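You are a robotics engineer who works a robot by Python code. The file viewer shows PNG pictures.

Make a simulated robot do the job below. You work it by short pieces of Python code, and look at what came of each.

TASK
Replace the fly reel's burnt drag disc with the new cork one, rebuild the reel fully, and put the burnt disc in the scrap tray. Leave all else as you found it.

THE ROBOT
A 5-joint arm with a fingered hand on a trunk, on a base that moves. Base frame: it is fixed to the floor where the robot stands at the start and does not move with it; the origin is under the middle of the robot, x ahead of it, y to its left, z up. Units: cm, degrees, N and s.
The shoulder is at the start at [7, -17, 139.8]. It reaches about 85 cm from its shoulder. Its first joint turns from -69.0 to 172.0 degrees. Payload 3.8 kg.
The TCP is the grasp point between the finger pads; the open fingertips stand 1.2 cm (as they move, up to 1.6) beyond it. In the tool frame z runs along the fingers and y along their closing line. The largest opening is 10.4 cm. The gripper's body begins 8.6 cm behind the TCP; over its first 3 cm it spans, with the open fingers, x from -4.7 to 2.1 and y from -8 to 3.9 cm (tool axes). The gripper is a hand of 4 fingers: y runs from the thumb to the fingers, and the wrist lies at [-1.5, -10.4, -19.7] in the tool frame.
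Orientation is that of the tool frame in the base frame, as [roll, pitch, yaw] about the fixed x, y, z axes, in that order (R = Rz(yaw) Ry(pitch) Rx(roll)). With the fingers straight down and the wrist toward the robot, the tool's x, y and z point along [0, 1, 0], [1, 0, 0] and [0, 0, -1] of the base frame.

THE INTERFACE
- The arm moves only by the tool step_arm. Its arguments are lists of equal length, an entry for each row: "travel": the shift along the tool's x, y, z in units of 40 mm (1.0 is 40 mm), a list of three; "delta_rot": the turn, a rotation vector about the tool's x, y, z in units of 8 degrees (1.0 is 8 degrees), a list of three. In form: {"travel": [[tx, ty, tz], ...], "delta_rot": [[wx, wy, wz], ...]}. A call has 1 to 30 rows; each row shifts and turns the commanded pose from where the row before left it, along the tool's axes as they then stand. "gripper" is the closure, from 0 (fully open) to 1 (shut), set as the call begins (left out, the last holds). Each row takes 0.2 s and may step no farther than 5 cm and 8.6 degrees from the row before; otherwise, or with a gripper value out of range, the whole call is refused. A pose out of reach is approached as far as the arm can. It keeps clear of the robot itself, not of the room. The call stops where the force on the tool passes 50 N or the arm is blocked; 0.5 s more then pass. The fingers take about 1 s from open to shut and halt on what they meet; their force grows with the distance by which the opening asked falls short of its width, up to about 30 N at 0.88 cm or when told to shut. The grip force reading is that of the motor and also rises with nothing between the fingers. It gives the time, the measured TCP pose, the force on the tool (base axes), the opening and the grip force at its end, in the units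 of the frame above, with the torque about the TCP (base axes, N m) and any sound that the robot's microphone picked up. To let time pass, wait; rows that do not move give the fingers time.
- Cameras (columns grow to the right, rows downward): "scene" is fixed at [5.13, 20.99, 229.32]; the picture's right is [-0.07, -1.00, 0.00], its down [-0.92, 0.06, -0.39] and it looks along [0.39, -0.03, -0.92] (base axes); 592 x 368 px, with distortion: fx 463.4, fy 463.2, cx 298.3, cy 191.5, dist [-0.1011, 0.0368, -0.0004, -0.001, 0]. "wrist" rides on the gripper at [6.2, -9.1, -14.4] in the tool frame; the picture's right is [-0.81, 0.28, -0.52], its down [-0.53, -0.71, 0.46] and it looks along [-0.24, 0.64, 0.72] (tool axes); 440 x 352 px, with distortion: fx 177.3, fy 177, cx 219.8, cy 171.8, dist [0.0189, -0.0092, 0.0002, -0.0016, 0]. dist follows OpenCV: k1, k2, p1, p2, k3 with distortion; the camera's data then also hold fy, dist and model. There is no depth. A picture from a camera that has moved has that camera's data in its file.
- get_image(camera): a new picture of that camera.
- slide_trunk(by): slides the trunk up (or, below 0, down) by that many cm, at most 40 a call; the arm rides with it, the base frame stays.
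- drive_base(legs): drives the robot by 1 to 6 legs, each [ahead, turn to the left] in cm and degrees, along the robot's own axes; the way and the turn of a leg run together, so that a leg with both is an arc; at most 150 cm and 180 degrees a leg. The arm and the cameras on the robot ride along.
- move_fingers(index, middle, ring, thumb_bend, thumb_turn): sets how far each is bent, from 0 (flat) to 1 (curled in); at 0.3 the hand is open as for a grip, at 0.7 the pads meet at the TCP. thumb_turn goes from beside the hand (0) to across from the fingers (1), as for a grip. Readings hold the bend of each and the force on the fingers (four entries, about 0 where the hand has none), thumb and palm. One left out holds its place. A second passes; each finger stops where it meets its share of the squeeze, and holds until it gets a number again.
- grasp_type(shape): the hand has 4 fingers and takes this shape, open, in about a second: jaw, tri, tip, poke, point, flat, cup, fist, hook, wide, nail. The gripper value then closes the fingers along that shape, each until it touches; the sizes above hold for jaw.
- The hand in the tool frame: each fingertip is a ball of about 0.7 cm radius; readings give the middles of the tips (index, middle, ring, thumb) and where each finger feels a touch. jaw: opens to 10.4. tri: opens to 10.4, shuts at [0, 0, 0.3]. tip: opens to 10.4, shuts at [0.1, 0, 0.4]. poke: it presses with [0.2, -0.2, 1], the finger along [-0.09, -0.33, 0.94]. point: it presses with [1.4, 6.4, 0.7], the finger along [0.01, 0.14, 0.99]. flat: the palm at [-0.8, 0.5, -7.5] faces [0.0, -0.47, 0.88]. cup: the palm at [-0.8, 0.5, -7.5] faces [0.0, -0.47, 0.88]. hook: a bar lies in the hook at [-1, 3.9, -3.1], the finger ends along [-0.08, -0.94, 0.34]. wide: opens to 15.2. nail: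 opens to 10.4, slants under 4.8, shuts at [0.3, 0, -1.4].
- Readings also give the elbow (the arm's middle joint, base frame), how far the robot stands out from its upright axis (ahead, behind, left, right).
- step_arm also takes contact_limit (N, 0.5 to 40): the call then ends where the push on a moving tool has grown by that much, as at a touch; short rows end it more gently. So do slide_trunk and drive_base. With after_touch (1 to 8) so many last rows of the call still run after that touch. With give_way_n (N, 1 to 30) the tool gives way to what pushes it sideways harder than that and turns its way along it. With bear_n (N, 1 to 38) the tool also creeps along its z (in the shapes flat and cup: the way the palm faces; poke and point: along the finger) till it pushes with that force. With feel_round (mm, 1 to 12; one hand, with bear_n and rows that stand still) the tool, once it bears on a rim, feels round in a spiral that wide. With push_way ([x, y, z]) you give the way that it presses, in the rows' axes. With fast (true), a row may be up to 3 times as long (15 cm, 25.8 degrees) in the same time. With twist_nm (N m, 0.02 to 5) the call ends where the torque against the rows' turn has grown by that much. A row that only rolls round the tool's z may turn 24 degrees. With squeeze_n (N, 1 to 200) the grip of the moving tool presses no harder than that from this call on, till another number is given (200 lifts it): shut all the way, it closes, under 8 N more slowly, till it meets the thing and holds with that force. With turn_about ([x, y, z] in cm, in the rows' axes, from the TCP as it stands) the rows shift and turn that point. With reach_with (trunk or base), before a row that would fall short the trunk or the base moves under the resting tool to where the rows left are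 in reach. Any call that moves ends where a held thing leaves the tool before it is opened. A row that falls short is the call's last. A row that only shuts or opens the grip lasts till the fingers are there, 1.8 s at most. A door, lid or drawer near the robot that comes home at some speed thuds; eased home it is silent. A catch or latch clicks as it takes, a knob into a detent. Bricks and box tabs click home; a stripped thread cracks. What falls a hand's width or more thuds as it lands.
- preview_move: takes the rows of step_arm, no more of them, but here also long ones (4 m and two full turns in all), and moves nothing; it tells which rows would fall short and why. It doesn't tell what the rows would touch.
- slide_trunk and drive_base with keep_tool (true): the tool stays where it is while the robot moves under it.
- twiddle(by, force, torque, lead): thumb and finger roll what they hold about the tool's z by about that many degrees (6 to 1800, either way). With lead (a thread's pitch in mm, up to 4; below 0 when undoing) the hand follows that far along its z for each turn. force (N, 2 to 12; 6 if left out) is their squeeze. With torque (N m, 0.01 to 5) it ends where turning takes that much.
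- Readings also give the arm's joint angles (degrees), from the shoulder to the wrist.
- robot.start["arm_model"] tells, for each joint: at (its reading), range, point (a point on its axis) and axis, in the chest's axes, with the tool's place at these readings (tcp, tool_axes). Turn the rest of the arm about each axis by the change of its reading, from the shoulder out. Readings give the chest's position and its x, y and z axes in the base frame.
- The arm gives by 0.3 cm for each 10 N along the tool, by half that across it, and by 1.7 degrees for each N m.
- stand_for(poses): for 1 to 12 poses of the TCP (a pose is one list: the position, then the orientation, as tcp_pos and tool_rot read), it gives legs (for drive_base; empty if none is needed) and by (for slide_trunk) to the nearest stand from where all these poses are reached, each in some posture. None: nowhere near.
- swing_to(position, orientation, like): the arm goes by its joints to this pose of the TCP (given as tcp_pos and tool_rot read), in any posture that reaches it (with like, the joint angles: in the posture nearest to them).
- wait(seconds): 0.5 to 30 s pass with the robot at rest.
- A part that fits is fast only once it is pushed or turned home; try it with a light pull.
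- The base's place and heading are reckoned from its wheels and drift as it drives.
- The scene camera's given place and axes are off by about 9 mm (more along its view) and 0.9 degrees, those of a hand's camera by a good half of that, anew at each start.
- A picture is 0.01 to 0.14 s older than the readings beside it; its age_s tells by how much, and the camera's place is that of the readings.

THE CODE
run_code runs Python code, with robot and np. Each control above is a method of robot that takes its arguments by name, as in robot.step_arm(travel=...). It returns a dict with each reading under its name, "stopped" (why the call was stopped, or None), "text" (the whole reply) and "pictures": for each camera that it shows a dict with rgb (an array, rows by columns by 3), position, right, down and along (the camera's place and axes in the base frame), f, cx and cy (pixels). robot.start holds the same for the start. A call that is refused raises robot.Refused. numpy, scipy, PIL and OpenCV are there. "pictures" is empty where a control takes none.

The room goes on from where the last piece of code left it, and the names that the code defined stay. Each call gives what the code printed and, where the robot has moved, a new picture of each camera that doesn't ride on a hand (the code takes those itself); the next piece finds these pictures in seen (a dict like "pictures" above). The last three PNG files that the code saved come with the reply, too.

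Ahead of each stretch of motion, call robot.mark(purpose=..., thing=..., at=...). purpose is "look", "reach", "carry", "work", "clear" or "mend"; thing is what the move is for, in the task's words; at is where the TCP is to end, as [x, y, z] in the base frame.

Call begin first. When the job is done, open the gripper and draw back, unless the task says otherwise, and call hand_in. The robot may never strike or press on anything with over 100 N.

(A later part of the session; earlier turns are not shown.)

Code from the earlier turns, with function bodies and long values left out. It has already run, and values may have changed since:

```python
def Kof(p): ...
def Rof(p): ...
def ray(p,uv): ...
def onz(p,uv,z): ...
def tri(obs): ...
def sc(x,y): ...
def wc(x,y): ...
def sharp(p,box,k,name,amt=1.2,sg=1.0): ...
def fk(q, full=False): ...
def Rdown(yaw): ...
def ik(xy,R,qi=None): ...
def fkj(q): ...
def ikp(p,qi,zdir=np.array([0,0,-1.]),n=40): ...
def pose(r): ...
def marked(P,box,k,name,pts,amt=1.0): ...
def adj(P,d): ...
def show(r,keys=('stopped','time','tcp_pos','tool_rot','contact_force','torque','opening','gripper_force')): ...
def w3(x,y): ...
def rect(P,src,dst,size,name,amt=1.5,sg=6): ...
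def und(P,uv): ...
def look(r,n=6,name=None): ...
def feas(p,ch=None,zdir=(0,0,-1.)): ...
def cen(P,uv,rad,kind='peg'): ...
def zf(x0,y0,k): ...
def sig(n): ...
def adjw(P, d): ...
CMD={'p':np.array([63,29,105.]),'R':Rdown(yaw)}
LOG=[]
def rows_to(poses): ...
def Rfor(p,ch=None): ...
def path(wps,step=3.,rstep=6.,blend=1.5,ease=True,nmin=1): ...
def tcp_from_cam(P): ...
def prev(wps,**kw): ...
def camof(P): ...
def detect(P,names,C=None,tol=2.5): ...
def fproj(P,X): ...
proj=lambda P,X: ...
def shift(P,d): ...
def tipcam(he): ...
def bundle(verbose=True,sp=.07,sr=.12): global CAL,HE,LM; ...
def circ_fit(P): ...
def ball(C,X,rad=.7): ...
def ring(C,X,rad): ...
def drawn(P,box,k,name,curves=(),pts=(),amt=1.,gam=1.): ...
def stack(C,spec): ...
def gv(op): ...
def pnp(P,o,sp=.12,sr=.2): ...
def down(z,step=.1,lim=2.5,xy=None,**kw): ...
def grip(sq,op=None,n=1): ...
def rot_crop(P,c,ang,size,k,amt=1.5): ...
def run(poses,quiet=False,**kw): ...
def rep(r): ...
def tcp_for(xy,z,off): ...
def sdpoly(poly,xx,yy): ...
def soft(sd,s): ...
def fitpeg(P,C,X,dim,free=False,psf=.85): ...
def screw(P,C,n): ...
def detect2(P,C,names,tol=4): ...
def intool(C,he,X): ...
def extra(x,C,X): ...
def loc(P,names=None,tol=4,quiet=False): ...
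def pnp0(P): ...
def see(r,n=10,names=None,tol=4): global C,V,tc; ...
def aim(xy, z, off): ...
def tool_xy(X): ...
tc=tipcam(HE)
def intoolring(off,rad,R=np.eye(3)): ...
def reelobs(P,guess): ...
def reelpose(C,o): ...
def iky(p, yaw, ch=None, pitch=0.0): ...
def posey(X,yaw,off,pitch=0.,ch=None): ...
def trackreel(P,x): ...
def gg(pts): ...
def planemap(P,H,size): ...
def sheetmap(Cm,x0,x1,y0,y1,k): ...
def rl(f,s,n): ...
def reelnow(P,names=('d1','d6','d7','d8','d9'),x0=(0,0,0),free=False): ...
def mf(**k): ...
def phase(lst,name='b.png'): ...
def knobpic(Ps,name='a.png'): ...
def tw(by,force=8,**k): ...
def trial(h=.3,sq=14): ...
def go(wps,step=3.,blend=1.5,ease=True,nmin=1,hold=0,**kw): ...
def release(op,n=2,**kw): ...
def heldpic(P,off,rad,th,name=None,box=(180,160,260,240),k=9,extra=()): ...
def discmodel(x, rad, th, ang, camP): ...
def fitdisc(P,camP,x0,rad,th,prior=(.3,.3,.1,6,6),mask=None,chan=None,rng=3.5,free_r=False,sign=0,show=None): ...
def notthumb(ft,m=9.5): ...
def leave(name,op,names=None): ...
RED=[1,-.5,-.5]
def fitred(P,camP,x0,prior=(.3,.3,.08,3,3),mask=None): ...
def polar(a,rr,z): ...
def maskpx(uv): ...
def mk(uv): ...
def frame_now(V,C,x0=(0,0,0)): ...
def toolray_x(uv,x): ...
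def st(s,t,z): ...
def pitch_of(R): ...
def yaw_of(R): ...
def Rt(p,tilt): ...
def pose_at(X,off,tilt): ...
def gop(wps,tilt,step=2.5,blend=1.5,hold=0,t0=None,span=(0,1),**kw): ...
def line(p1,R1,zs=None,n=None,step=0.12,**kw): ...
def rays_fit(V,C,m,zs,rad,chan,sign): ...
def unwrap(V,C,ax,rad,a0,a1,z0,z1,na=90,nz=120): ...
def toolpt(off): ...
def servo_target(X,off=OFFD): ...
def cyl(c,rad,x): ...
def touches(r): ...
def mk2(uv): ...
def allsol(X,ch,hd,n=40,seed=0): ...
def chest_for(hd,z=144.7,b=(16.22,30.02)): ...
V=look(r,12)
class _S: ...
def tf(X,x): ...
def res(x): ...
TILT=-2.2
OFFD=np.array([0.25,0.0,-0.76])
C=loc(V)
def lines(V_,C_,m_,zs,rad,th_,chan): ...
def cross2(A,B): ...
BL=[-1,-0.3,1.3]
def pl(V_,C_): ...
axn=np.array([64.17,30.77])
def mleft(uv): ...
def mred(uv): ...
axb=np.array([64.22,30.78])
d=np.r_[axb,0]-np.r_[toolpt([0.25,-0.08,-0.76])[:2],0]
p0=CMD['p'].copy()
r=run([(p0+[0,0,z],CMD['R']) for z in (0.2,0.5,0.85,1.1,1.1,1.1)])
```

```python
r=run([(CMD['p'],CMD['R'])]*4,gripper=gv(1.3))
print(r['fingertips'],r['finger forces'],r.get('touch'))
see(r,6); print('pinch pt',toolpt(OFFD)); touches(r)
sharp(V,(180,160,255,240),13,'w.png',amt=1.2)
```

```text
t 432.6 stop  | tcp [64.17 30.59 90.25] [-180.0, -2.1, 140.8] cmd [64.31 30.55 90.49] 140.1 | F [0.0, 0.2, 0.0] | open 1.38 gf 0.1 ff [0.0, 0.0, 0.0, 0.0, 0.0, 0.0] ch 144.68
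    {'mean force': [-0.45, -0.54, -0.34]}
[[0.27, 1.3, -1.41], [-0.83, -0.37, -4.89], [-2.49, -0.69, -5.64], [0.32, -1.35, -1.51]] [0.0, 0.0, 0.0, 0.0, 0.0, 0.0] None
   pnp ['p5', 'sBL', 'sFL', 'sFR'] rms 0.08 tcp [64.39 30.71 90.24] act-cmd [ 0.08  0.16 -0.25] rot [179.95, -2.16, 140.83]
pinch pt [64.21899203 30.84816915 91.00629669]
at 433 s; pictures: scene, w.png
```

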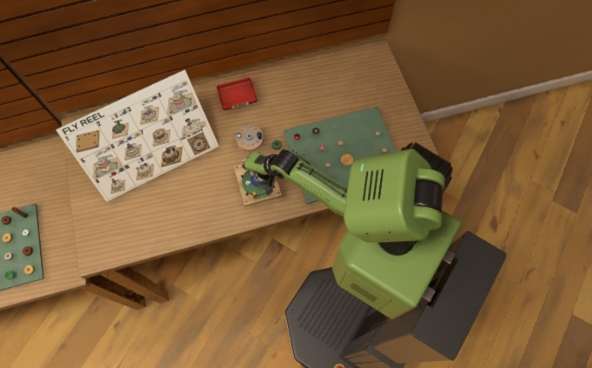

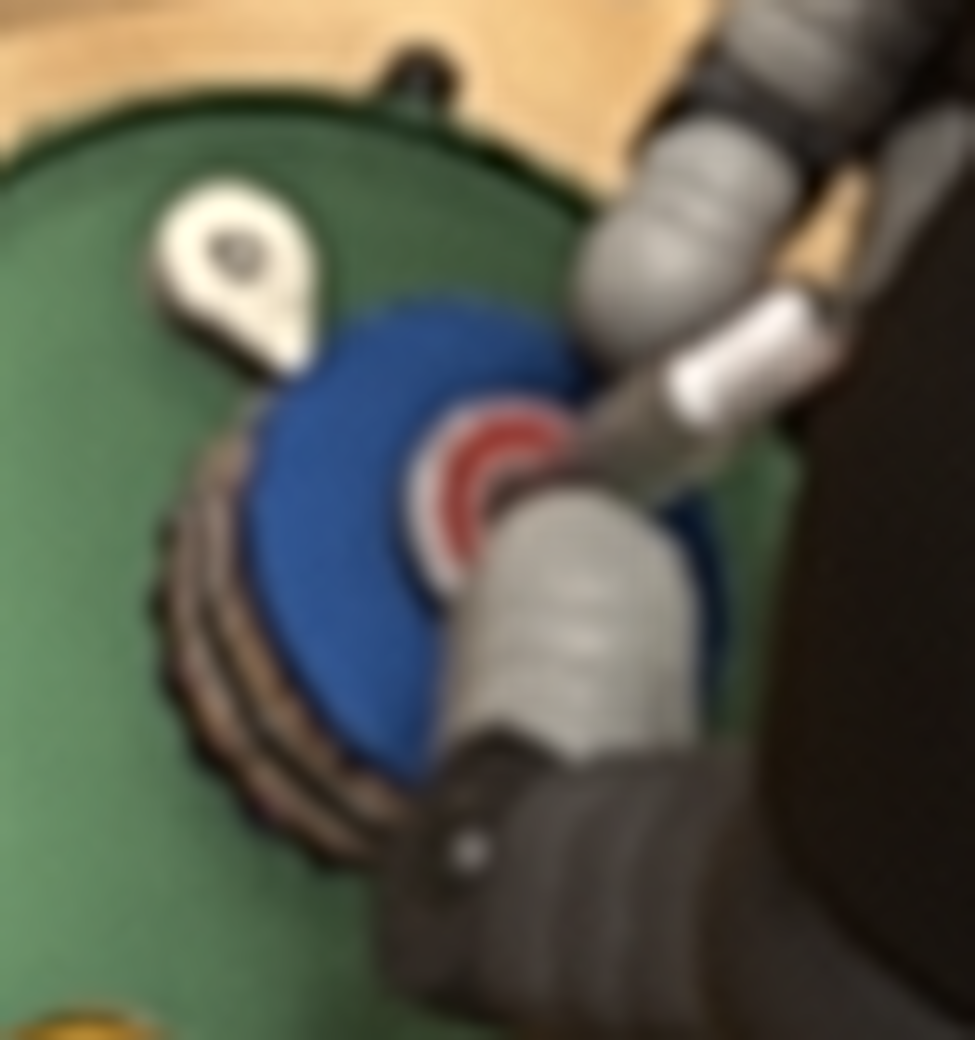

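```python
for i,l in enumerate(LOG):
    d=l[-1]
    if 62<=i<=81 or 16<=i<=18:
        ft=d['fingertips']
        print(i,d['time'],d['tcp_pos'],'op',d['opening'],'gf',d['gripper_force'],'ff',d['finger forces'],'F',d['contact_force'],d.get('mean force'),'I',ft[0],'T',ft[3])
print(LOG[72][:-1])
```

```text
16 41.6 [63.91, 30.96, 93.53] op 2.62 gf 0.1 ff [1.8, 0.1, 0.0, 0.0, 0.1, 0.1] F [0.6, -1.3, 1.6] None I [0.2, 2.02, -1.43] T [0.22, -2.15, -1.45]
17 42.9 [63.88, 30.96, 93.56] op 1.7 gf 14.9 ff [13.7, 0.0, 0.0, 0.1, 11.2, 0.0] F [2.5, -0.2, 4.0] [1.21, -0.27, 2.63] I [0.38, 1.55, -1.33] T [0.4, -1.59, -1.5]
18 44.5 [63.98, 31.1, 94.03] op 1.58 gf 15.1 ff [12.1, 0.0, 0.1, 0.0, 12.0, 0.0] F [0.8, 0.0, 0.0] None I [0.3, 1.46, -1.32] T [0.38, -1.62, -1.47]
62 262.6 [63.94, 30.74, 93.64] op 3.39 gf 0.1 ff [0.0, 0.0, 0.0, 0.0, 0.1, 0.0] F [-0.2, 0.8, -0.1] None I [0.2, 2.35, -1.24] T [0.24, -2.52, -1.43]
63 263.7 [63.83, 30.95, 91.68] op 3.46 gf 0.1 ff [0.0, 0.0, 0.0, 0.1, 0.0, 0.0] F [-0.4, 0.9, -0.7] None I [0.25, 2.39, -1.4] T [0.24, -2.52, -1.43]
64 264.8 [63.88, 30.93, 91.6] op 2.31 gf 5.9 ff [3.5, 0.0, 0.1, 0.0, 2.6, 0.1] F [0.9, -0.2, -0.3] [0.66, 0.06, 0.02] I [0.32, 1.73, -1.41] T [0.17, -2.03, -1.6]
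65 266.8 [64.03, 30.85, 93.9] op 1.99 gf 6.2 ff [4.9, 0.0, 0.0, 0.0, 9.0, 0.0] F [-0.8, -0.1, 0.3] None I [0.32, 1.73, -1.41] T [0.32, -1.77, -1.49]
66 270.2 [81.16, 10.18, 88.37] op 1.96 gf 6.4 ff [5.1, 0.0, 0.0, 0.1, 10.5, 0.1] F [0.6, 0.0, -1.0] None I [0.32, 1.73, -1.41] T [0.32, -1.77, -1.49]
67 270.8 [81.3, 9.95, 87.87] op 1.96 gf 6.5 ff [5.2, 0.0, 0.0, 0.0, 10.6, 0.0] F [-0.4, 0.0, 0.0] None I [0.32, 1.73, -1.41] T [0.32, -1.77, -1.49]
68 272.8 [81.43, 10.1, 86.85] op 1.97 gf 5.5 ff [6.2, 0.0, 0.1, 0.0, 9.8, 0.0] F [0.2, -0.4, 2.7] None I [0.32, 1.73, -1.41] T [0.32, -1.77, -1.49]
69 274.4 [81.21, 9.93, 86.91] op 3.62 gf 0.0 ff [0.0, 0.0, 0.0, 0.0, 0.0, 0.0] F [0.4, -0.5, -0.4] [0.56, -0.19, 0.4] I [0.12, 2.62, -1.43] T [0.08, -2.62, -1.53]
70 277.7 [63.96, 30.93, 95.04] op 3.62 gf 0.0 ff [0.1, 0.0, 0.0, 0.1, 0.0, 0.0] F [-0.2, -0.7, -1.2] None I [0.12, 2.62, -1.43] T [0.08, -2.62, -1.53]
71 279.1 [63.94, 30.79, 91.48] op 3.11 gf 0.1 ff [0.1, 0.0, 0.0, 0.1, 0.0, 0.0] F [-0.2, 0.2, -0.3] None I [0.23, 2.31, -1.39] T [0.19, -2.34, -1.46]
72 280.6 [63.92, 30.79, 91.46] op 1.88 gf 3.1 ff [0.8, 0.0, 0.1, 0.0, 0.0, 0.1] F [1.7, 0.0, 0.9] [0.09, -0.16, 0.19] I [0.21, 1.68, -1.37] T [0.23, -1.44, -1.6]
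73 281.2 [63.89, 30.79, 91.47] op 1.78 gf 3.0 ff [0.7, 0.0, 0.0, 0.0, 0.7, 0.1] F [-0.3, 0.8, 0.3] [0.75, 0.11, 0.73] I [0.29, 1.62, -1.38] T [0.28, -1.48, -1.55]
74 281.9 [63.89, 30.79, 91.45] op 1.71 gf 3.7 ff [2.2, 0.0, 0.1, 0.0, 2.0, 0.0] F [0.4, 1.1, 0.6] [-0.17, 0.19, 0.81] I [0.29, 1.62, -1.38] T [0.16, -1.51, -1.58]
75 284.2 [63.96, 30.79, 94.15] op 1.56 gf 4.4 ff [2.7, 0.0, 0.0, 0.0, 2.7, 0.0] F [0.2, -0.6, 0.3] None I [0.32, 1.53, -1.43] T [0.2, -1.4, -1.52]
76 288.0 [74.47, 8.35, 88.45] op 1.56 gf 4.0 ff [2.4, 0.1, 0.0, 0.0, 2.5, 0.0] F [0.4, 0.1, -0.3] None I [0.32, 1.53, -1.43] T [0.34, -1.54, -1.54]
77 288.5 [74.83, 8.5, 88.37] op 1.55 gf 3.4 ff [2.5, 0.0, 0.1, 0.0, 2.4, 0.0] F [0.2, 0.1, 0.7] None I [0.32, 1.53, -1.43] T [0.34, -1.54, -1.54]
78 290.3 [74.72, 8.56, 87.52] op 1.56 gf 3.8 ff [2.9, 0.0, 0.0, 0.0, 2.7, 0.1] F [0.0, -0.8, 0.8] None I [0.32, 1.53, -1.43] T [0.34, -1.54, -1.54]
79 292.0 [74.54, 8.27, 87.32] op 1.56 gf 6.6 ff [5.5, 0.0, 0.1, 0.1, 5.5, 0.1] F [0.4, 0.1, 0.7] None I [0.32, 1.53, -1.43] T [0.34, -1.54, -1.54]
80 293.5 [74.55, 8.23, 87.29] op 3.26 gf 0.0 ff [0.1, 0.0, 0.1, 0.1, 0.0, 0.1] F [1.2, 0.6, -0.1] [0.02, 0.13, 0.34] I [0.21, 2.41, -1.37] T [0.23, -2.47, -1.43]
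81 296.8 [63.91, 31.39, 96.24] op 3.3 gf 0.2 ff [0.0, 0.1, 0.0, 0.1, 0.0, 0.1] F [-0.2, 0.9, -0.1] None I [0.21, 2.41, -1.37] T [0.23, -2.47, -1.43]
(280.6, array([64.09865315, 30.66815413, 91.25350218]), array([[-3.59454075e-01,  9.33162777e-01,  1.14279481e-16],
       [ 9.33162777e-01,  3.59454075e-01,  4.40204283e-17],
       [ 0.00000000e+00,  1.22464680e-16, -1.00000000e+00]]))
at 433 s; pictures: none, as the robot has not moved
```

```python
p0=CMD['p'].copy()
robot.mark(purpose='reach',thing='fly reel lower bearing',at=[p0[0],p0[1],89.45])
r=run([(p0+[-0.03,-0.03,z],CMD['R']) for z in (0,-0.3,-0.6,-0.85,-1.0,-1.08)],gripper=gv(2.7),squeeze_n=200)
see(r,8); print('pinch pt',toolpt(OFFD),'lowest',toolpt([0.2,0,-0.62]),r['finger forces'])
m2=notthumb(r['fingertips'])
o=fitdisc(V,C,np.r_[axn,90.42],0.93,0.0,prior=(0.4,0.4,0.005,0.5,0.5),chan=RED,sign=-1,mask=m2); print(tool_xy(o[:3]))
```

```text
t 434.5 stop  | tcp [64.36 30.81 89.23] [-180.0, -2.1, 140.8] cmd [64.28 30.52 89.41] 140.1 | F [0.1, -0.9, 2.2] | open 2.75 gf 0.2 ff [1.6, 0.0, 0.0, 0.1, 0.1, 0.0] ch 144.68
    {'touch': [[0.56, 1.73, -0.68], None, None, None]}
   pnp ['p5', 'sBL', 'sFL', 'sFR'] rms 0.09 tcp [64.38 30.68 89.25] act-cmd [ 0.1   0.16 -0.16] rot [179.84, -2.18, 140.85]
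pinch pt [64.20441715 30.81781124 90.02371866] lowest [64.23928304 30.7899384  89.88191784] [1.6, 0.0, 0.0, 0.1, 0.1, 0.0]
   disc [64.25 30.78 90.42] tilt [-0. -0.] r 0.92 n 69 med 0.07
[ 0.21  0.   -1.16]
at 434 s; pictures: scene
```

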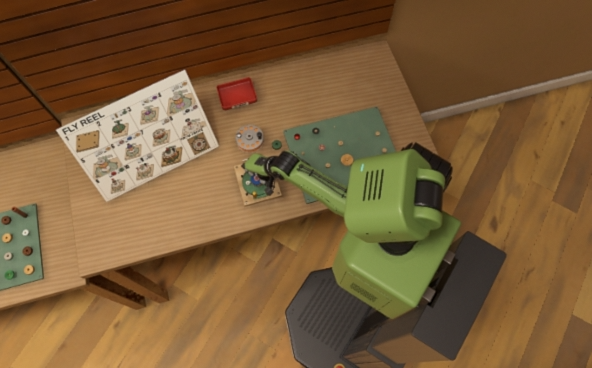

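```python
p=CMD['p']+[0,0,0.2]
r=run([(p,CMD['R'])]*2,quiet=True)
r=run([(p,CMD['R'])]*6,gripper=gv(1.5),squeeze_n=3)
print(r['fingertips'],r['finger forces'],r.get('touch'))
see(r,6); print('pinch pt',toolpt(OFFD),'lowest',toolpt([0.2,0,-0.62])); touches(r)
sharp(V,(180,160,255,240),13,'w.png',amt=1.2)
```

```text
t 436.4 stop stopped in row 2: the held thing left the tool; the commanded pose is  | tcp [64.35 30.59 89.48] [-180.0, -2.1, 140.7] cmd [64.35 30.59 89.48] 140.7 | F [0.9, -0.2, 0.8] | open 1.51 gf 2.2 ff [2.6, 0.0, 0.1, 0.0, 2.0, 0.1] ch 144.68
    {'mean force': [0.38, 0.0, 0.07], 'touch': [[0.02, 0.93, -0.79], None, None, [-0.01, -1.13, -0.91]]}
[[0.25, 1.29, -1.47], [-0.86, -0.45, -5.34], [-2.49, -0.61, -6.04], [0.22, -1.59, -1.53]] [2.6, 0.0, 0.1, 0.0, 2.0, 0.1] [[0.02, 0.93, -0.79], None, None, [-0.01, -1.13, -0.91]]
   pnp ['p5', 'sBL', 'sFL', 'sFR'] rms 0.07 tcp [64.39 30.6  89.37] act-cmd [ 0.04  0.01 -0.11] rot [179.99, -2.15, 140.79]
pinch pt [64.21660297 30.73801182 90.14008541] lowest [64.25126003 30.70975106 89.99831017]
   touch world [64.98 31.31 90.16] r 0.98 dir 33.7
   touch world [63.71 29.69 90.28] r 1.17 dir -113.3
at 436 s; pictures: scene, w.png
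```

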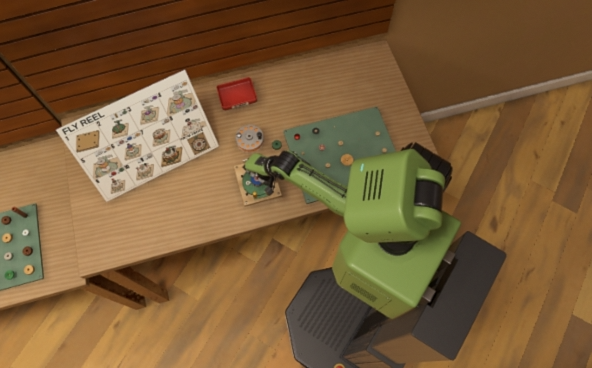

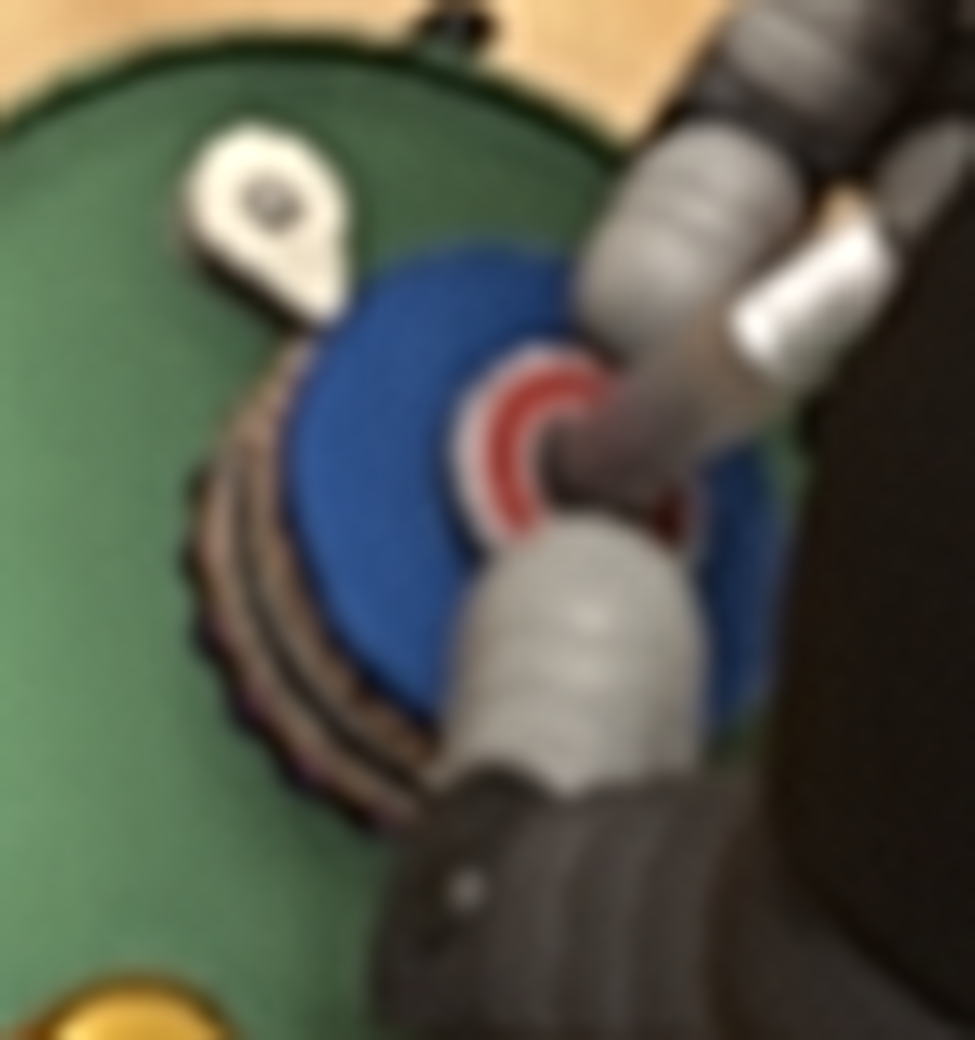

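```python
p0=CMD['p'].copy()
robot.mark(purpose='carry',thing='fly reel lower bearing',at=[76,1.6,87.3])
r=run([(p0+[0,0,z],Rt(p0+[0,0,z],TILT)) for z in (0.2,0.55,0.95,1.25,1.25)])
print(r['fingertips'],r['finger forces'],r.get('touch'))
see(r,6); print('pinch pt',toolpt(OFFD)); touches(r)
m2=notthumb(r['fingertips'])
o=fitdisc(V,tc,np.array([0.2,-0.1,-1.05]),0.93,0.0,prior=(0.3,0.3,0.15,3,3),chan=RED,sign=-1,mask=m2)
sharp(V,(180,160,255,240),13,'w.png',amt=1.2)
```

```text
t 437.9 stop stopped in row 5: the held thing left the tool; the commanded pose is  | tcp [64.27 30.45 90.72] [179.9, -2.2, 140.4] cmd [64.27 30.45 90.72] 140.4 | F [-1.1, 0.0, 0.0] | open 1.5 gf 0.0 ff [0.1, 0.0, 0.0, 0.1, 0.0, 0.1] ch 144.68
[[0.29, 1.4, -1.43], [-0.82, -0.45, -4.68], [-2.5, -0.66, -5.62], [0.27, -1.47, -1.55]] [0.1, 0.0, 0.0, 0.1, 0.0, 0.1] None
   pnp ['p5', 'sBL', 'sFL', 'sFR'] rms 0.08 tcp [64.34 30.4  90.66] act-cmd [ 0.07 -0.05 -0.06] rot [179.98, -2.32, 140.41]
pinch pt [64.17197189 30.53581394 91.42977124]
   disc [ 0.47 -0.64 -1.01] tilt [ 0.1 -0.3] r 0.93 n 10 med 0.17
at 438 s; pictures: scene, w.png
```

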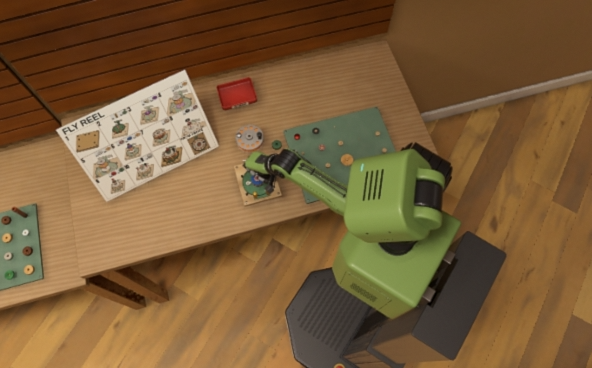

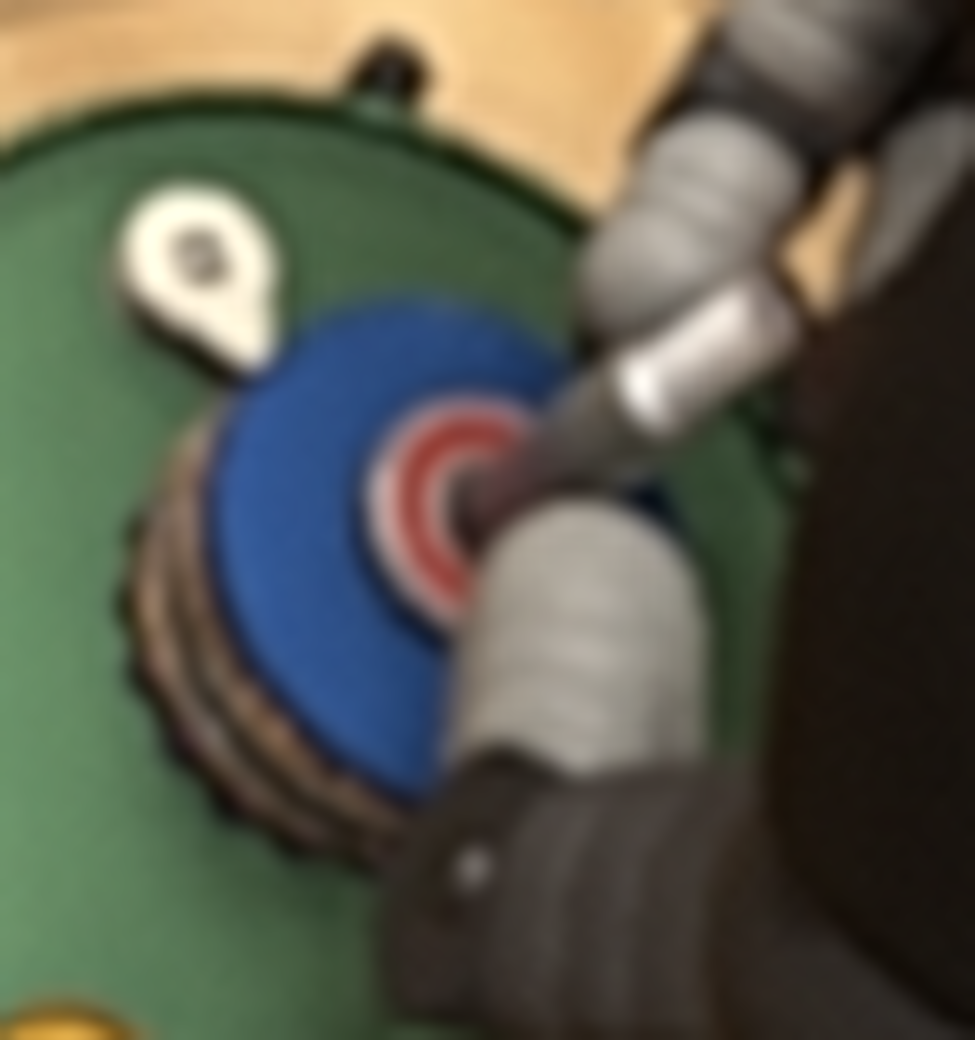

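```python
_run0=run
def run(poses,quiet=False,**kw):
    r=_run0(poses,quiet=quiet,**kw)
    if r['stopped'] and 'out of reach' not in r['stopped']:
        CMD['R']=Rt(CMD['p'],r['tool_rot'][1])
    return r
CMD['R']=Rt(CMD['p'],r['tool_rot'][1])
TILT=r['tool_rot'][1]
axn=np.array([64.18,30.78])
OFFD=np.array([0.25,-0.08,-0.76])
t=servo_target(np.r_[axn,89.1],OFFD); print(t)
robot.mark(purpose='reach',thing='fly reel drag stack',at=list(t))
p0=CMD['p'].copy()
zs=[p0[2],p0[2]-0.1,90.1,89.6,89.2,88.9,88.7,88.6]
P=[np.r_[p0[:2]+(t[:2]-p0[:2])*min(1,(i+1)/3),z] for i,z in enumerate(zs)]
r=run([(p,Rt(p,TILT)) for p in P],contact_limit=3.0,gripper=gv(4.6),squeeze_n=200)
print(r['fingertips'],r['finger forces'],r.get('touch'))
see(r,12); print('pinch pt',toolpt(OFFD)); touches(r)
m2=notthumb(r['fingertips'])
ob=fitdisc(V,C,np.r_[axn,89.9],2.0,0.28,prior=(0.4,0.4,0.005,0.5,0.5),chan=BL,sign=-1,free_r=True,mask=m2)
_=frame_now(V,C)
sharp(V,(180,160,255,240),13,'w.png',amt=1.4)
```

```text
[64.3290088  30.75583805 88.39025828]
t 439.8 stop  | tcp [64.37 30.78 88.42] [179.9, -2.3, 140.4] cmd [64.33 30.76 88.6 ] 140.3 | F [0.2, -0.6, -0.4] | open 4.43 gf 0.0 ff [0.1, 0.1, 0.0, 0.0, 0.1, 0.1] ch 144.68
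[[0.15, 3.03, -1.34], [-0.82, -0.45, -4.68], [-2.5, -0.66, -5.62], [0.14, -3.07, -1.39]] [0.1, 0.1, 0.0, 0.0, 0.1, 0.1] None
   pnp ['p5', 'sFL', 'sFR'] rms 0.07 tcp [64.46 30.79 88.48] act-cmd [ 0.13  0.04 -0.12] rot [179.96, -2.44, 140.48]
pinch pt [64.23898764 30.86832    89.25078259]
   disc [63.97 30.66 89.9 ] tilt [-0. -0.] r 2.02 n 52 med 0.07
   disc [58.54 31.67 91.1 ] tilt [ 0. -0.] r 0.50 n 90 med 0.07
   disc [59.45 27.49 91.1 ] tilt [-0.3 -0.1] r 0.51 n 90 med 0.20
frame axis [64.13 30.76] turn 0.6 dist 4.25 4.28
at 440 s; pictures: scene, w.png
```

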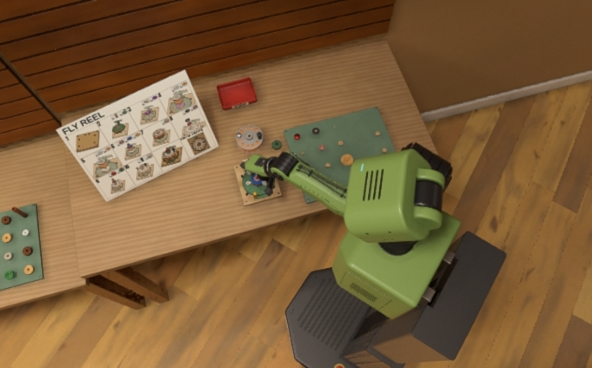

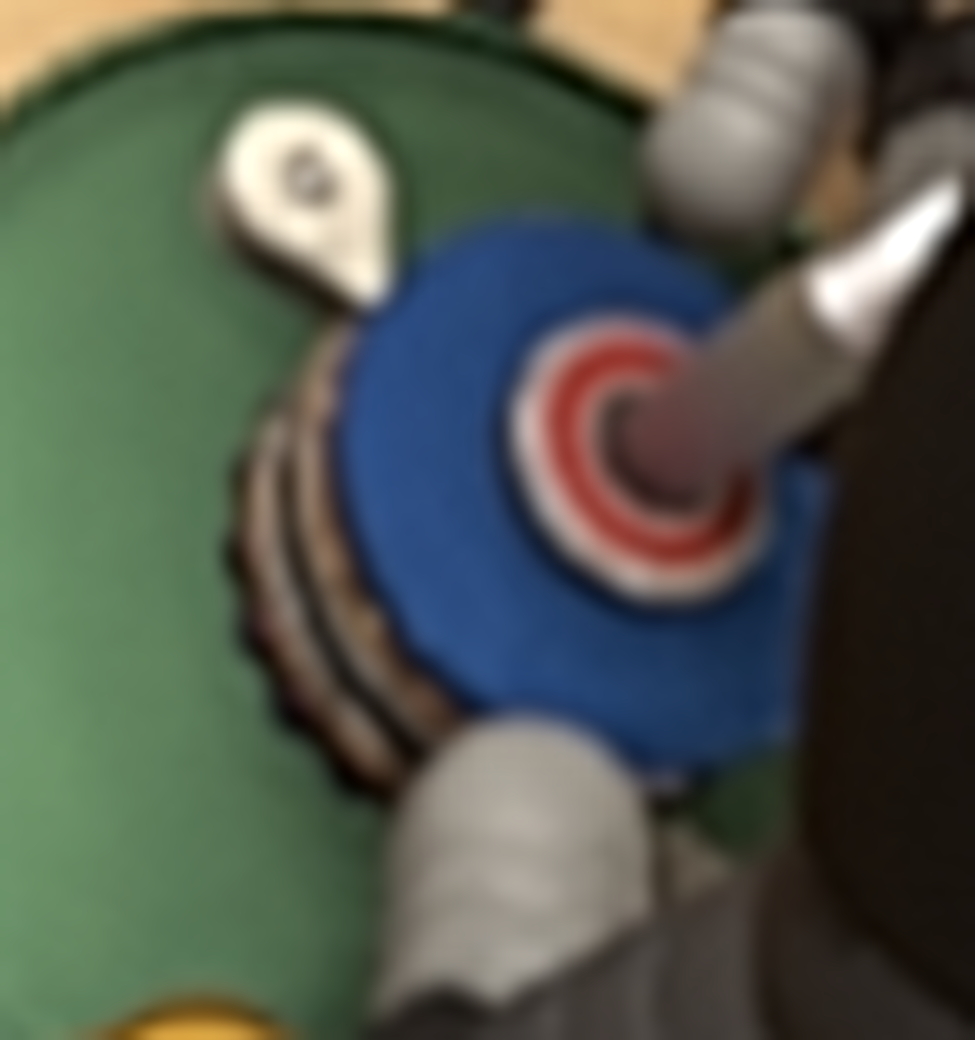

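```python
axn=np.array([64.13,30.76])
p=servo_target(np.r_[axn,89.09],OFFD)
r=run([(p,CMD['R'])]*2,quiet=True)
see(r,6); X=toolpt(OFFD); print('pinch pt',X)
if abs(X[2]-89.09)<0.07:
    r=run([(CMD['p'],CMD['R'])]*5,gripper=gv(3.25),squeeze_n=3.5)
    print(r['fingertips'],r['finger forces'],r.get('touch'))
    see(r,8); print('pinch pt',toolpt(OFFD)); touches(r)
    sharp(V,(180,160,255,240),13,'w.png',amt=1.4)
```

```text
pnp ['p5', 'sFL', 'sFR'] rms 0.08 tcp [64.48 30.76 88.44] act-cmd [0.26 0.11 0.  ] rot [179.89, -2.38, 140.49]
pinch pt [64.25904357 30.83229638 89.2094862 ]
at 440 s; pictures: scene
```

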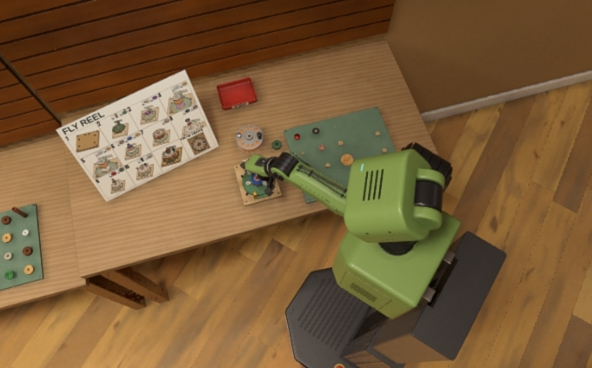

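```python
print(r['tcp_pos'],r['finger forces'],r.get('touch'),r.get('mean force'))
if max(r['finger forces'])<0.5:
    p=servo_target(np.r_[axn,89.09],OFFD)
    r=run([(p,CMD['R'])]*2)
    see(r,6); X=toolpt(OFFD); print('pinch pt',X,r['finger forces'])
```

```text
[64.39, 30.65, 88.35] [0.1, 0.0, 0.1, 0.1, 0.0, 0.1] None None
t 440.8 stop  | tcp [64.11 30.48 88.08] [180.0, -2.3, 140.4] cmd [64.09 30.58 88.32] 140.3 | F [0.5, 0.4, -0.8] | open 4.43 gf 0.0 ff [0.0, 0.0, 0.1, 0.0, 0.1, 0.0] ch 144.68
   pnp ['p5', 'sFL', 'sFR'] rms 0.12 tcp [64.35 30.61 88.25] act-cmd [ 0.26  0.03 -0.07] rot [-179.92, -2.38, 140.48]
pinch pt [64.12838267 30.68445995 89.01816421] [0.0, 0.0, 0.1, 0.0, 0.1, 0.0]
at 441 s; pictures: scene
```

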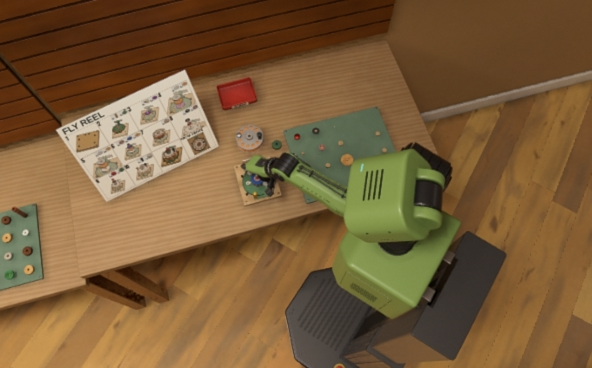

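```python
r=run([(CMD['p'],CMD['R'])]*5,gripper=gv(3.25),squeeze_n=3.5)
print(r['fingertips'],r['finger forces'],r.get('touch'))
see(r,8); print('pinch pt',toolpt(OFFD)); touches(r)
sharp(V,(180,160,255,240),13,'w.png',amt=1.4)
```

```text
t 442.5 stop  | tcp [64.17 30.5  88.3 ] [179.9, -2.3, 140.4] cmd [64.09 30.58 88.32] 140.3 | F [-0.5, -0.3, 2.6] | open 3.63 gf 3.6 ff [0.0, 0.0, 0.1, 0.1, 0.1, 0.1] ch 144.78
    {'mean force': [-0.39, 0.01, 2.0]}
[[0.1, 2.47, -1.41], [-0.92, -0.39, -5.1], [-2.43, -0.71, -5.91], [0.21, -2.59, -1.5]] [0.0, 0.0, 0.1, 0.1, 0.1, 0.1] None
   pnp ['p5', 'sFL', 'sFR'] rms 0.07 tcp [64.23 30.56 88.33] act-cmd [ 0.14 -0.02  0.01] rot [-179.99, -2.4, 140.49]
pinch pt [64.01595986 30.63267576 89.09849056]
at 443 s; pictures: scene, w.png
```

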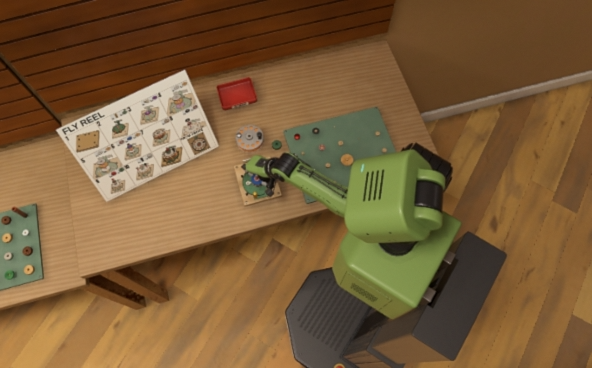

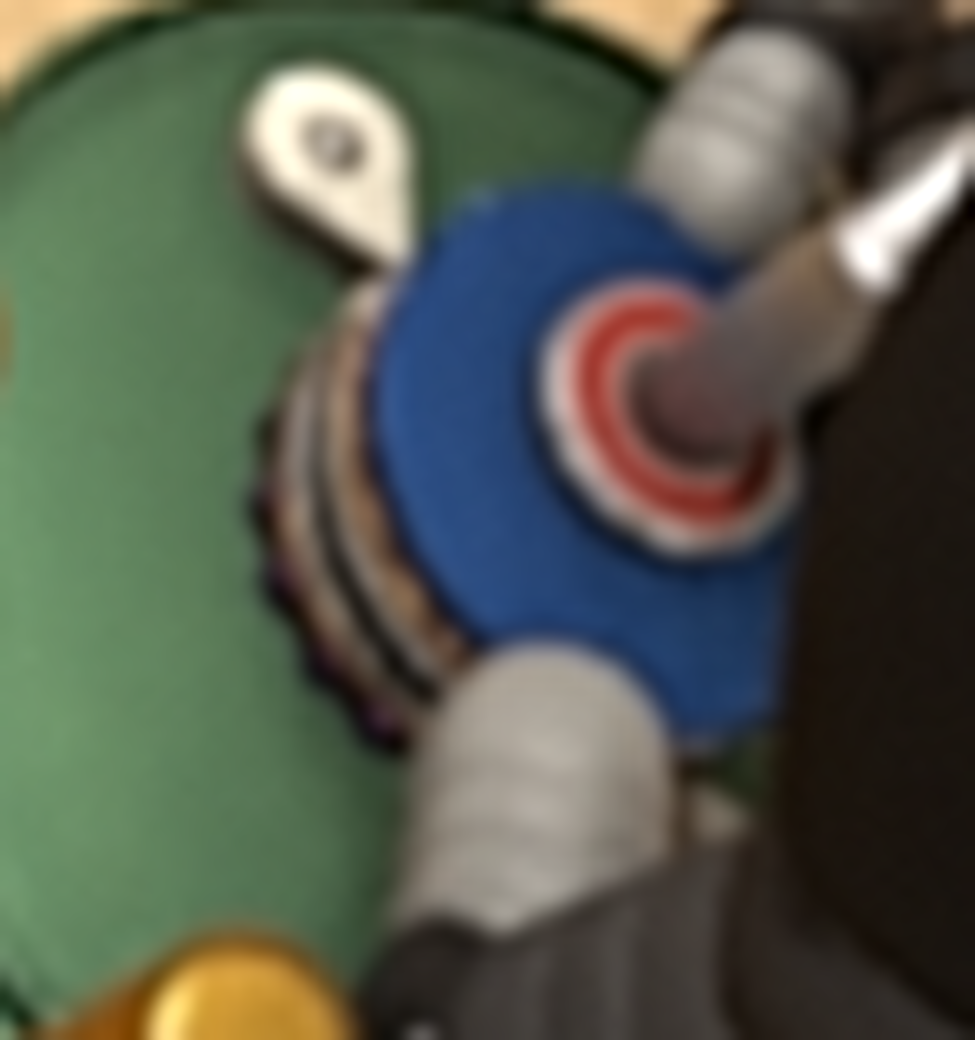

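```python
p0=CMD['p'].copy()
robot.mark(purpose='carry',thing='fly reel upper drag stack',at=[66.8,13.3,87.1])
r=run([(p0+np.array([0.06,0.08,1.25])*z,CMD['R']) for z in (0.15,0.4,0.7,1,1,1)])
print(r['fingertips'],r['finger forces'],r.get('touch'))
see(r,8); print('pinch pt',toolpt(OFFD)); touches(r)
sharp(V,(175,160,255,245),12,'w.png',amt=1.4)
```

```text
t 444.4 stop stopped in row 6: the held thing left the tool; the commanded pose is  | tcp [64.07 30.58 89.33] [-180.0, -2.5, 140.4] cmd [64.07 30.58 89.33] 140.4 | F [-0.3, 0.7, 0.3] | open 3.28 gf 0.1 ff [0.1, 0.0, 0.0, 0.0, 0.0, 0.0] ch 144.82
    {'mean force': [0.06, -0.68, 0.49]}
[[0.19, 2.4, -1.39], [-0.94, -0.32, -4.72], [-2.49, -0.68, -5.57], [0.2, -2.52, -1.48]] [0.1, 0.0, 0.0, 0.0, 0.0, 0.0] None
   pnp ['p5', 'sFL', 'sFR'] rms 0.05 tcp [64.2  30.55 89.45] act-cmd [ 0.13 -0.03  0.12] rot [179.98, -2.46, 140.5]
pinch pt [63.98319471 30.62483458 90.2153256 ]
at 444 s; pictures: scene, w.png
```

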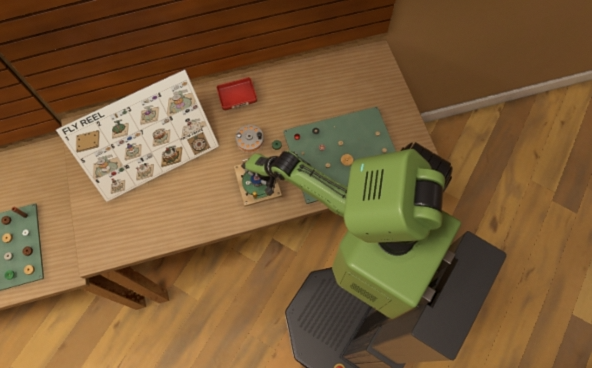

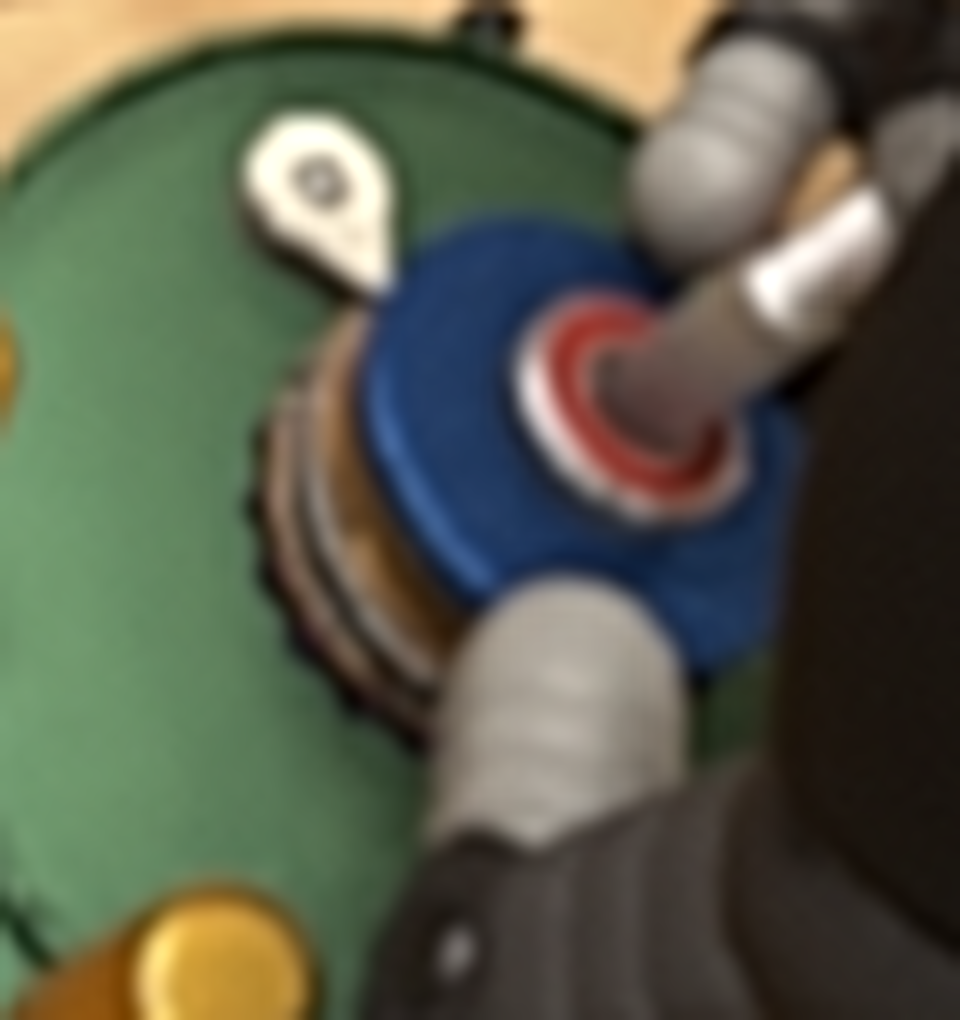

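```python
robot.mark(purpose='mend',thing='fly reel blue plate',at=list(CMD['p']+[0,0,-0.5]))
p0=CMD['p'].copy()
r=run([(p0+np.array([0.07,0.07,-0.5])*z,CMD['R']) for z in (0.35,0.7,1,1)],gripper=gv(3.25))
print(r['fingertips'],r['finger forces'],r.get('touch'))
see(r,8); print('pinch pt',toolpt(OFFD),'lowest',toolpt([0.2,0,-0.62])); touches(r)
sharp(V,(175,160,255,245),12,'w.png',amt=1.4)
```

```text
t 445.2 stop  | tcp [64.1  30.48 89.15] [179.8, -2.4, 140.4] cmd [64.14 30.65 88.83] 140.0 | F [0.4, 1.3, 1.7] | open 3.37 gf 0.1 ff [0.0, 0.0, 0.1, 0.1, 0.0, 0.1] ch 144.69
[[0.19, 2.4, -1.39], [-0.94, -0.32, -4.72], [-2.49, -0.68, -5.57], [0.2, -2.52, -1.48]] [0.0, 0.0, 0.1, 0.1, 0.0, 0.1] None
   pnp ['p5', 'sFL', 'sFR'] rms 0.04 tcp [64.25 30.57 89.14] act-cmd [ 0.11 -0.08  0.31] rot [179.85, -2.45, 140.48]
pinch pt [64.02812496 30.6473695  89.9124022 ] lowest [64.11318606 30.68136836 89.7705971 ]
at 446 s; pictures: scene, w.png
```

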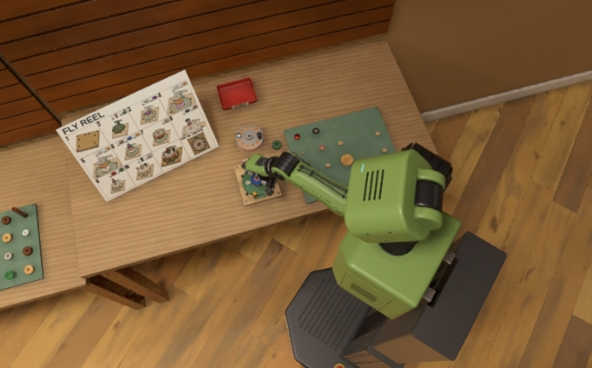

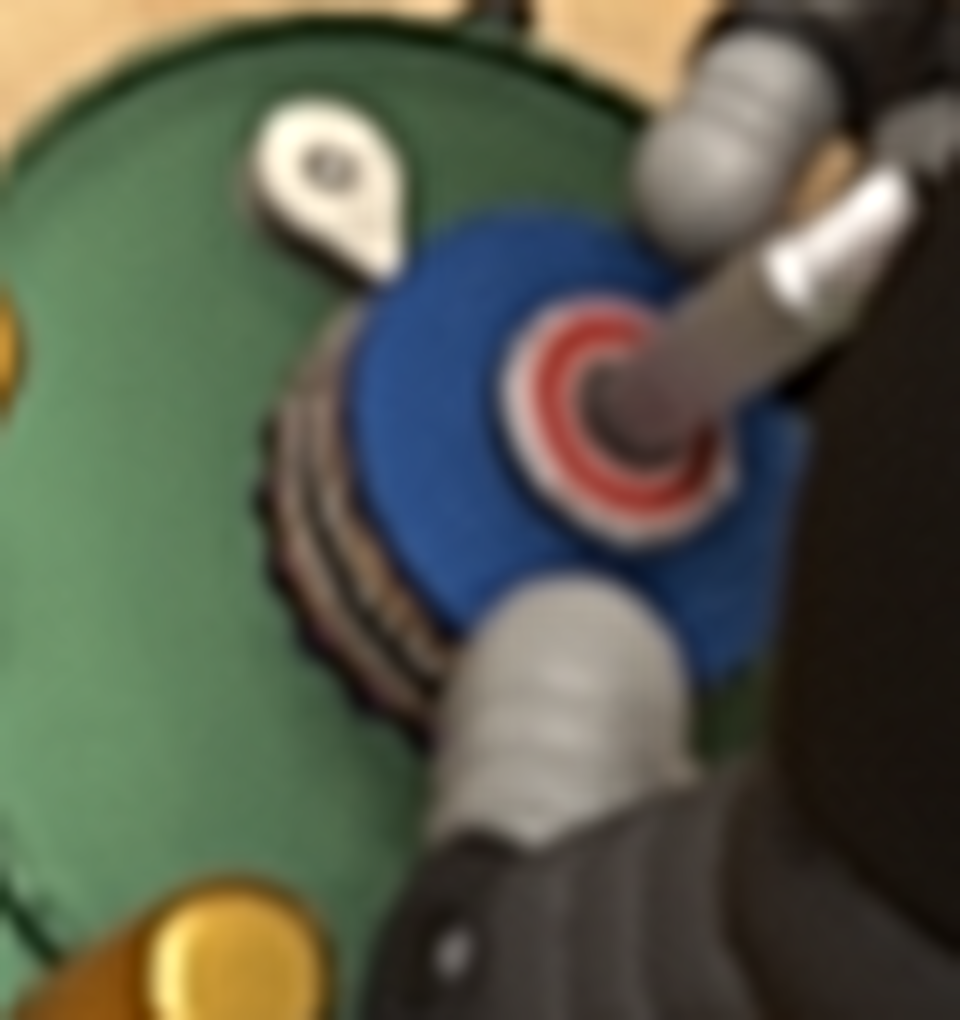

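```python
m2=notthumb(r['fingertips'])
ob=fitdisc(V,C,np.r_[axn,89.9],2.0,0.28,prior=(0.4,0.4,0.005,0.5,0.5),chan=BL,sign=-1,free_r=True,mask=m2)
robot.mark(purpose='reach',thing='fly reel blue plate',at=list(CMD['p']+[0,0,-0.1]))
p=CMD['p']+np.array([0.08,0.1,-0.06])
r=run([(p,CMD['R'])]*3,gripper=gv(4.2),squeeze_n=200)
see(r,8); print('pinch pt',toolpt(OFFD),'lowest',toolpt([0.2,0,-0.62]),r['finger forces'],r.get('mean force'))
m2=notthumb(r['fingertips'])
ob=fitdisc(V,C,np.r_[axn,89.9],2.0,0.28,prior=(0.4,0.4,0.005,0.5,0.5),chan=BL,sign=-1,free_r=True,mask=m2); print(tool_xy(ob[:3]))
```

```text
disc [63.97 30.68 89.9 ] tilt [-0.3  0.4] r 2.02 n 43 med 0.08
t 447.0 stop  | tcp [64.13 30.61 88.82] [-179.9, -2.4, 140.4] cmd [64.22 30.75 88.77] 140.0 | F [-0.1, -0.8, -0.5] | open 4.36 gf 0.1 ff [0.1, 0.0, 0.1, 0.0, 0.0, 0.1] ch 144.77
    {'mean force': [0.18, 0.05, -0.2]}
   pnp ['p5', 'sFL', 'sFR'] rms 0.06 tcp [64.29 30.68 88.78] act-cmd [ 0.07 -0.07  0.01] rot [-179.87, -2.45, 140.51]
pinch pt [64.06775141 30.7529361  89.55040773] lowest [64.1523488  30.78648005 89.40821741] [0.1, 0.0, 0.1, 0.0, 0.0, 0.1] [0.18, 0.05, -0.2]
   disc [63.97 30.66 89.9 ] tilt [-0.1  0.2] r 2.02 n 49 med 0.06
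[ 0.28 -0.21 -1.11]
at 447 s; pictures: scene
```

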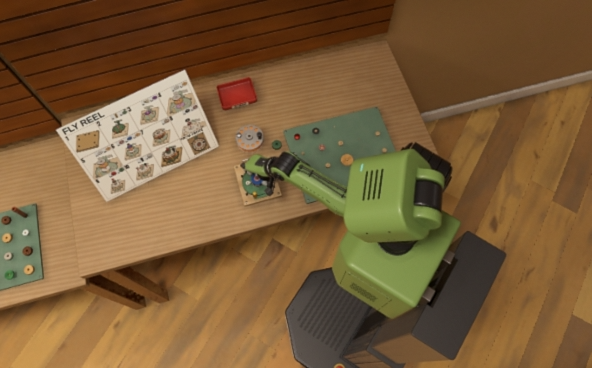

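```python
r=run([(CMD['p'],CMD['R'])]*5,gripper=gv(2.9),squeeze_n=2)
print(r['fingertips'],r['finger forces'],r.get('touch'))
see(r,4); print('pinch pt',toolpt(OFFD)); touches(r)
sharp(V,(175,160,255,245),12,'w.png',amt=1.2)
```

```text
t 448.6 stop  | tcp [64.19 30.73 89.16] [180.0, -2.4, 140.5] cmd [64.22 30.75 88.77] 140.0 | F [-1.1, -0.2, 3.8] | open 3.45 gf 2.2 ff [2.7, 0.0, 0.0, 0.1, 3.4, 0.0] ch 144.73
    {'mean force': [0.01, -0.04, 1.19], 'touch': [[-0.1, 2.06, -0.89], None, None, [-0.09, -2.13, -0.81]]}
[[0.13, 2.4, -1.44], [-0.9, -0.24, -5.06], [-2.49, -0.52, -5.89], [0.08, -2.64, -1.53]] [2.7, 0.0, 0.0, 0.1, 3.4, 0.0] [[-0.1, 2.06, -0.89], None, None, [-0.09, -2.13, -0.81]]
   pnp ['p5', 'sFL', 'sFR'] rms 0.08 tcp [64.29 30.69 88.99] act-cmd [ 0.07 -0.06  0.22] rot [179.91, -2.43, 140.49]
pinch pt [64.07397862 30.76241931 89.75845804]
   touch world [65.71 32.19 89.88] r 2.13 dir 42.1
   touch world [63.03 28.96 89.79] r 2.10 dir -121.4
at 449 s; pictures: scene, w.png
```

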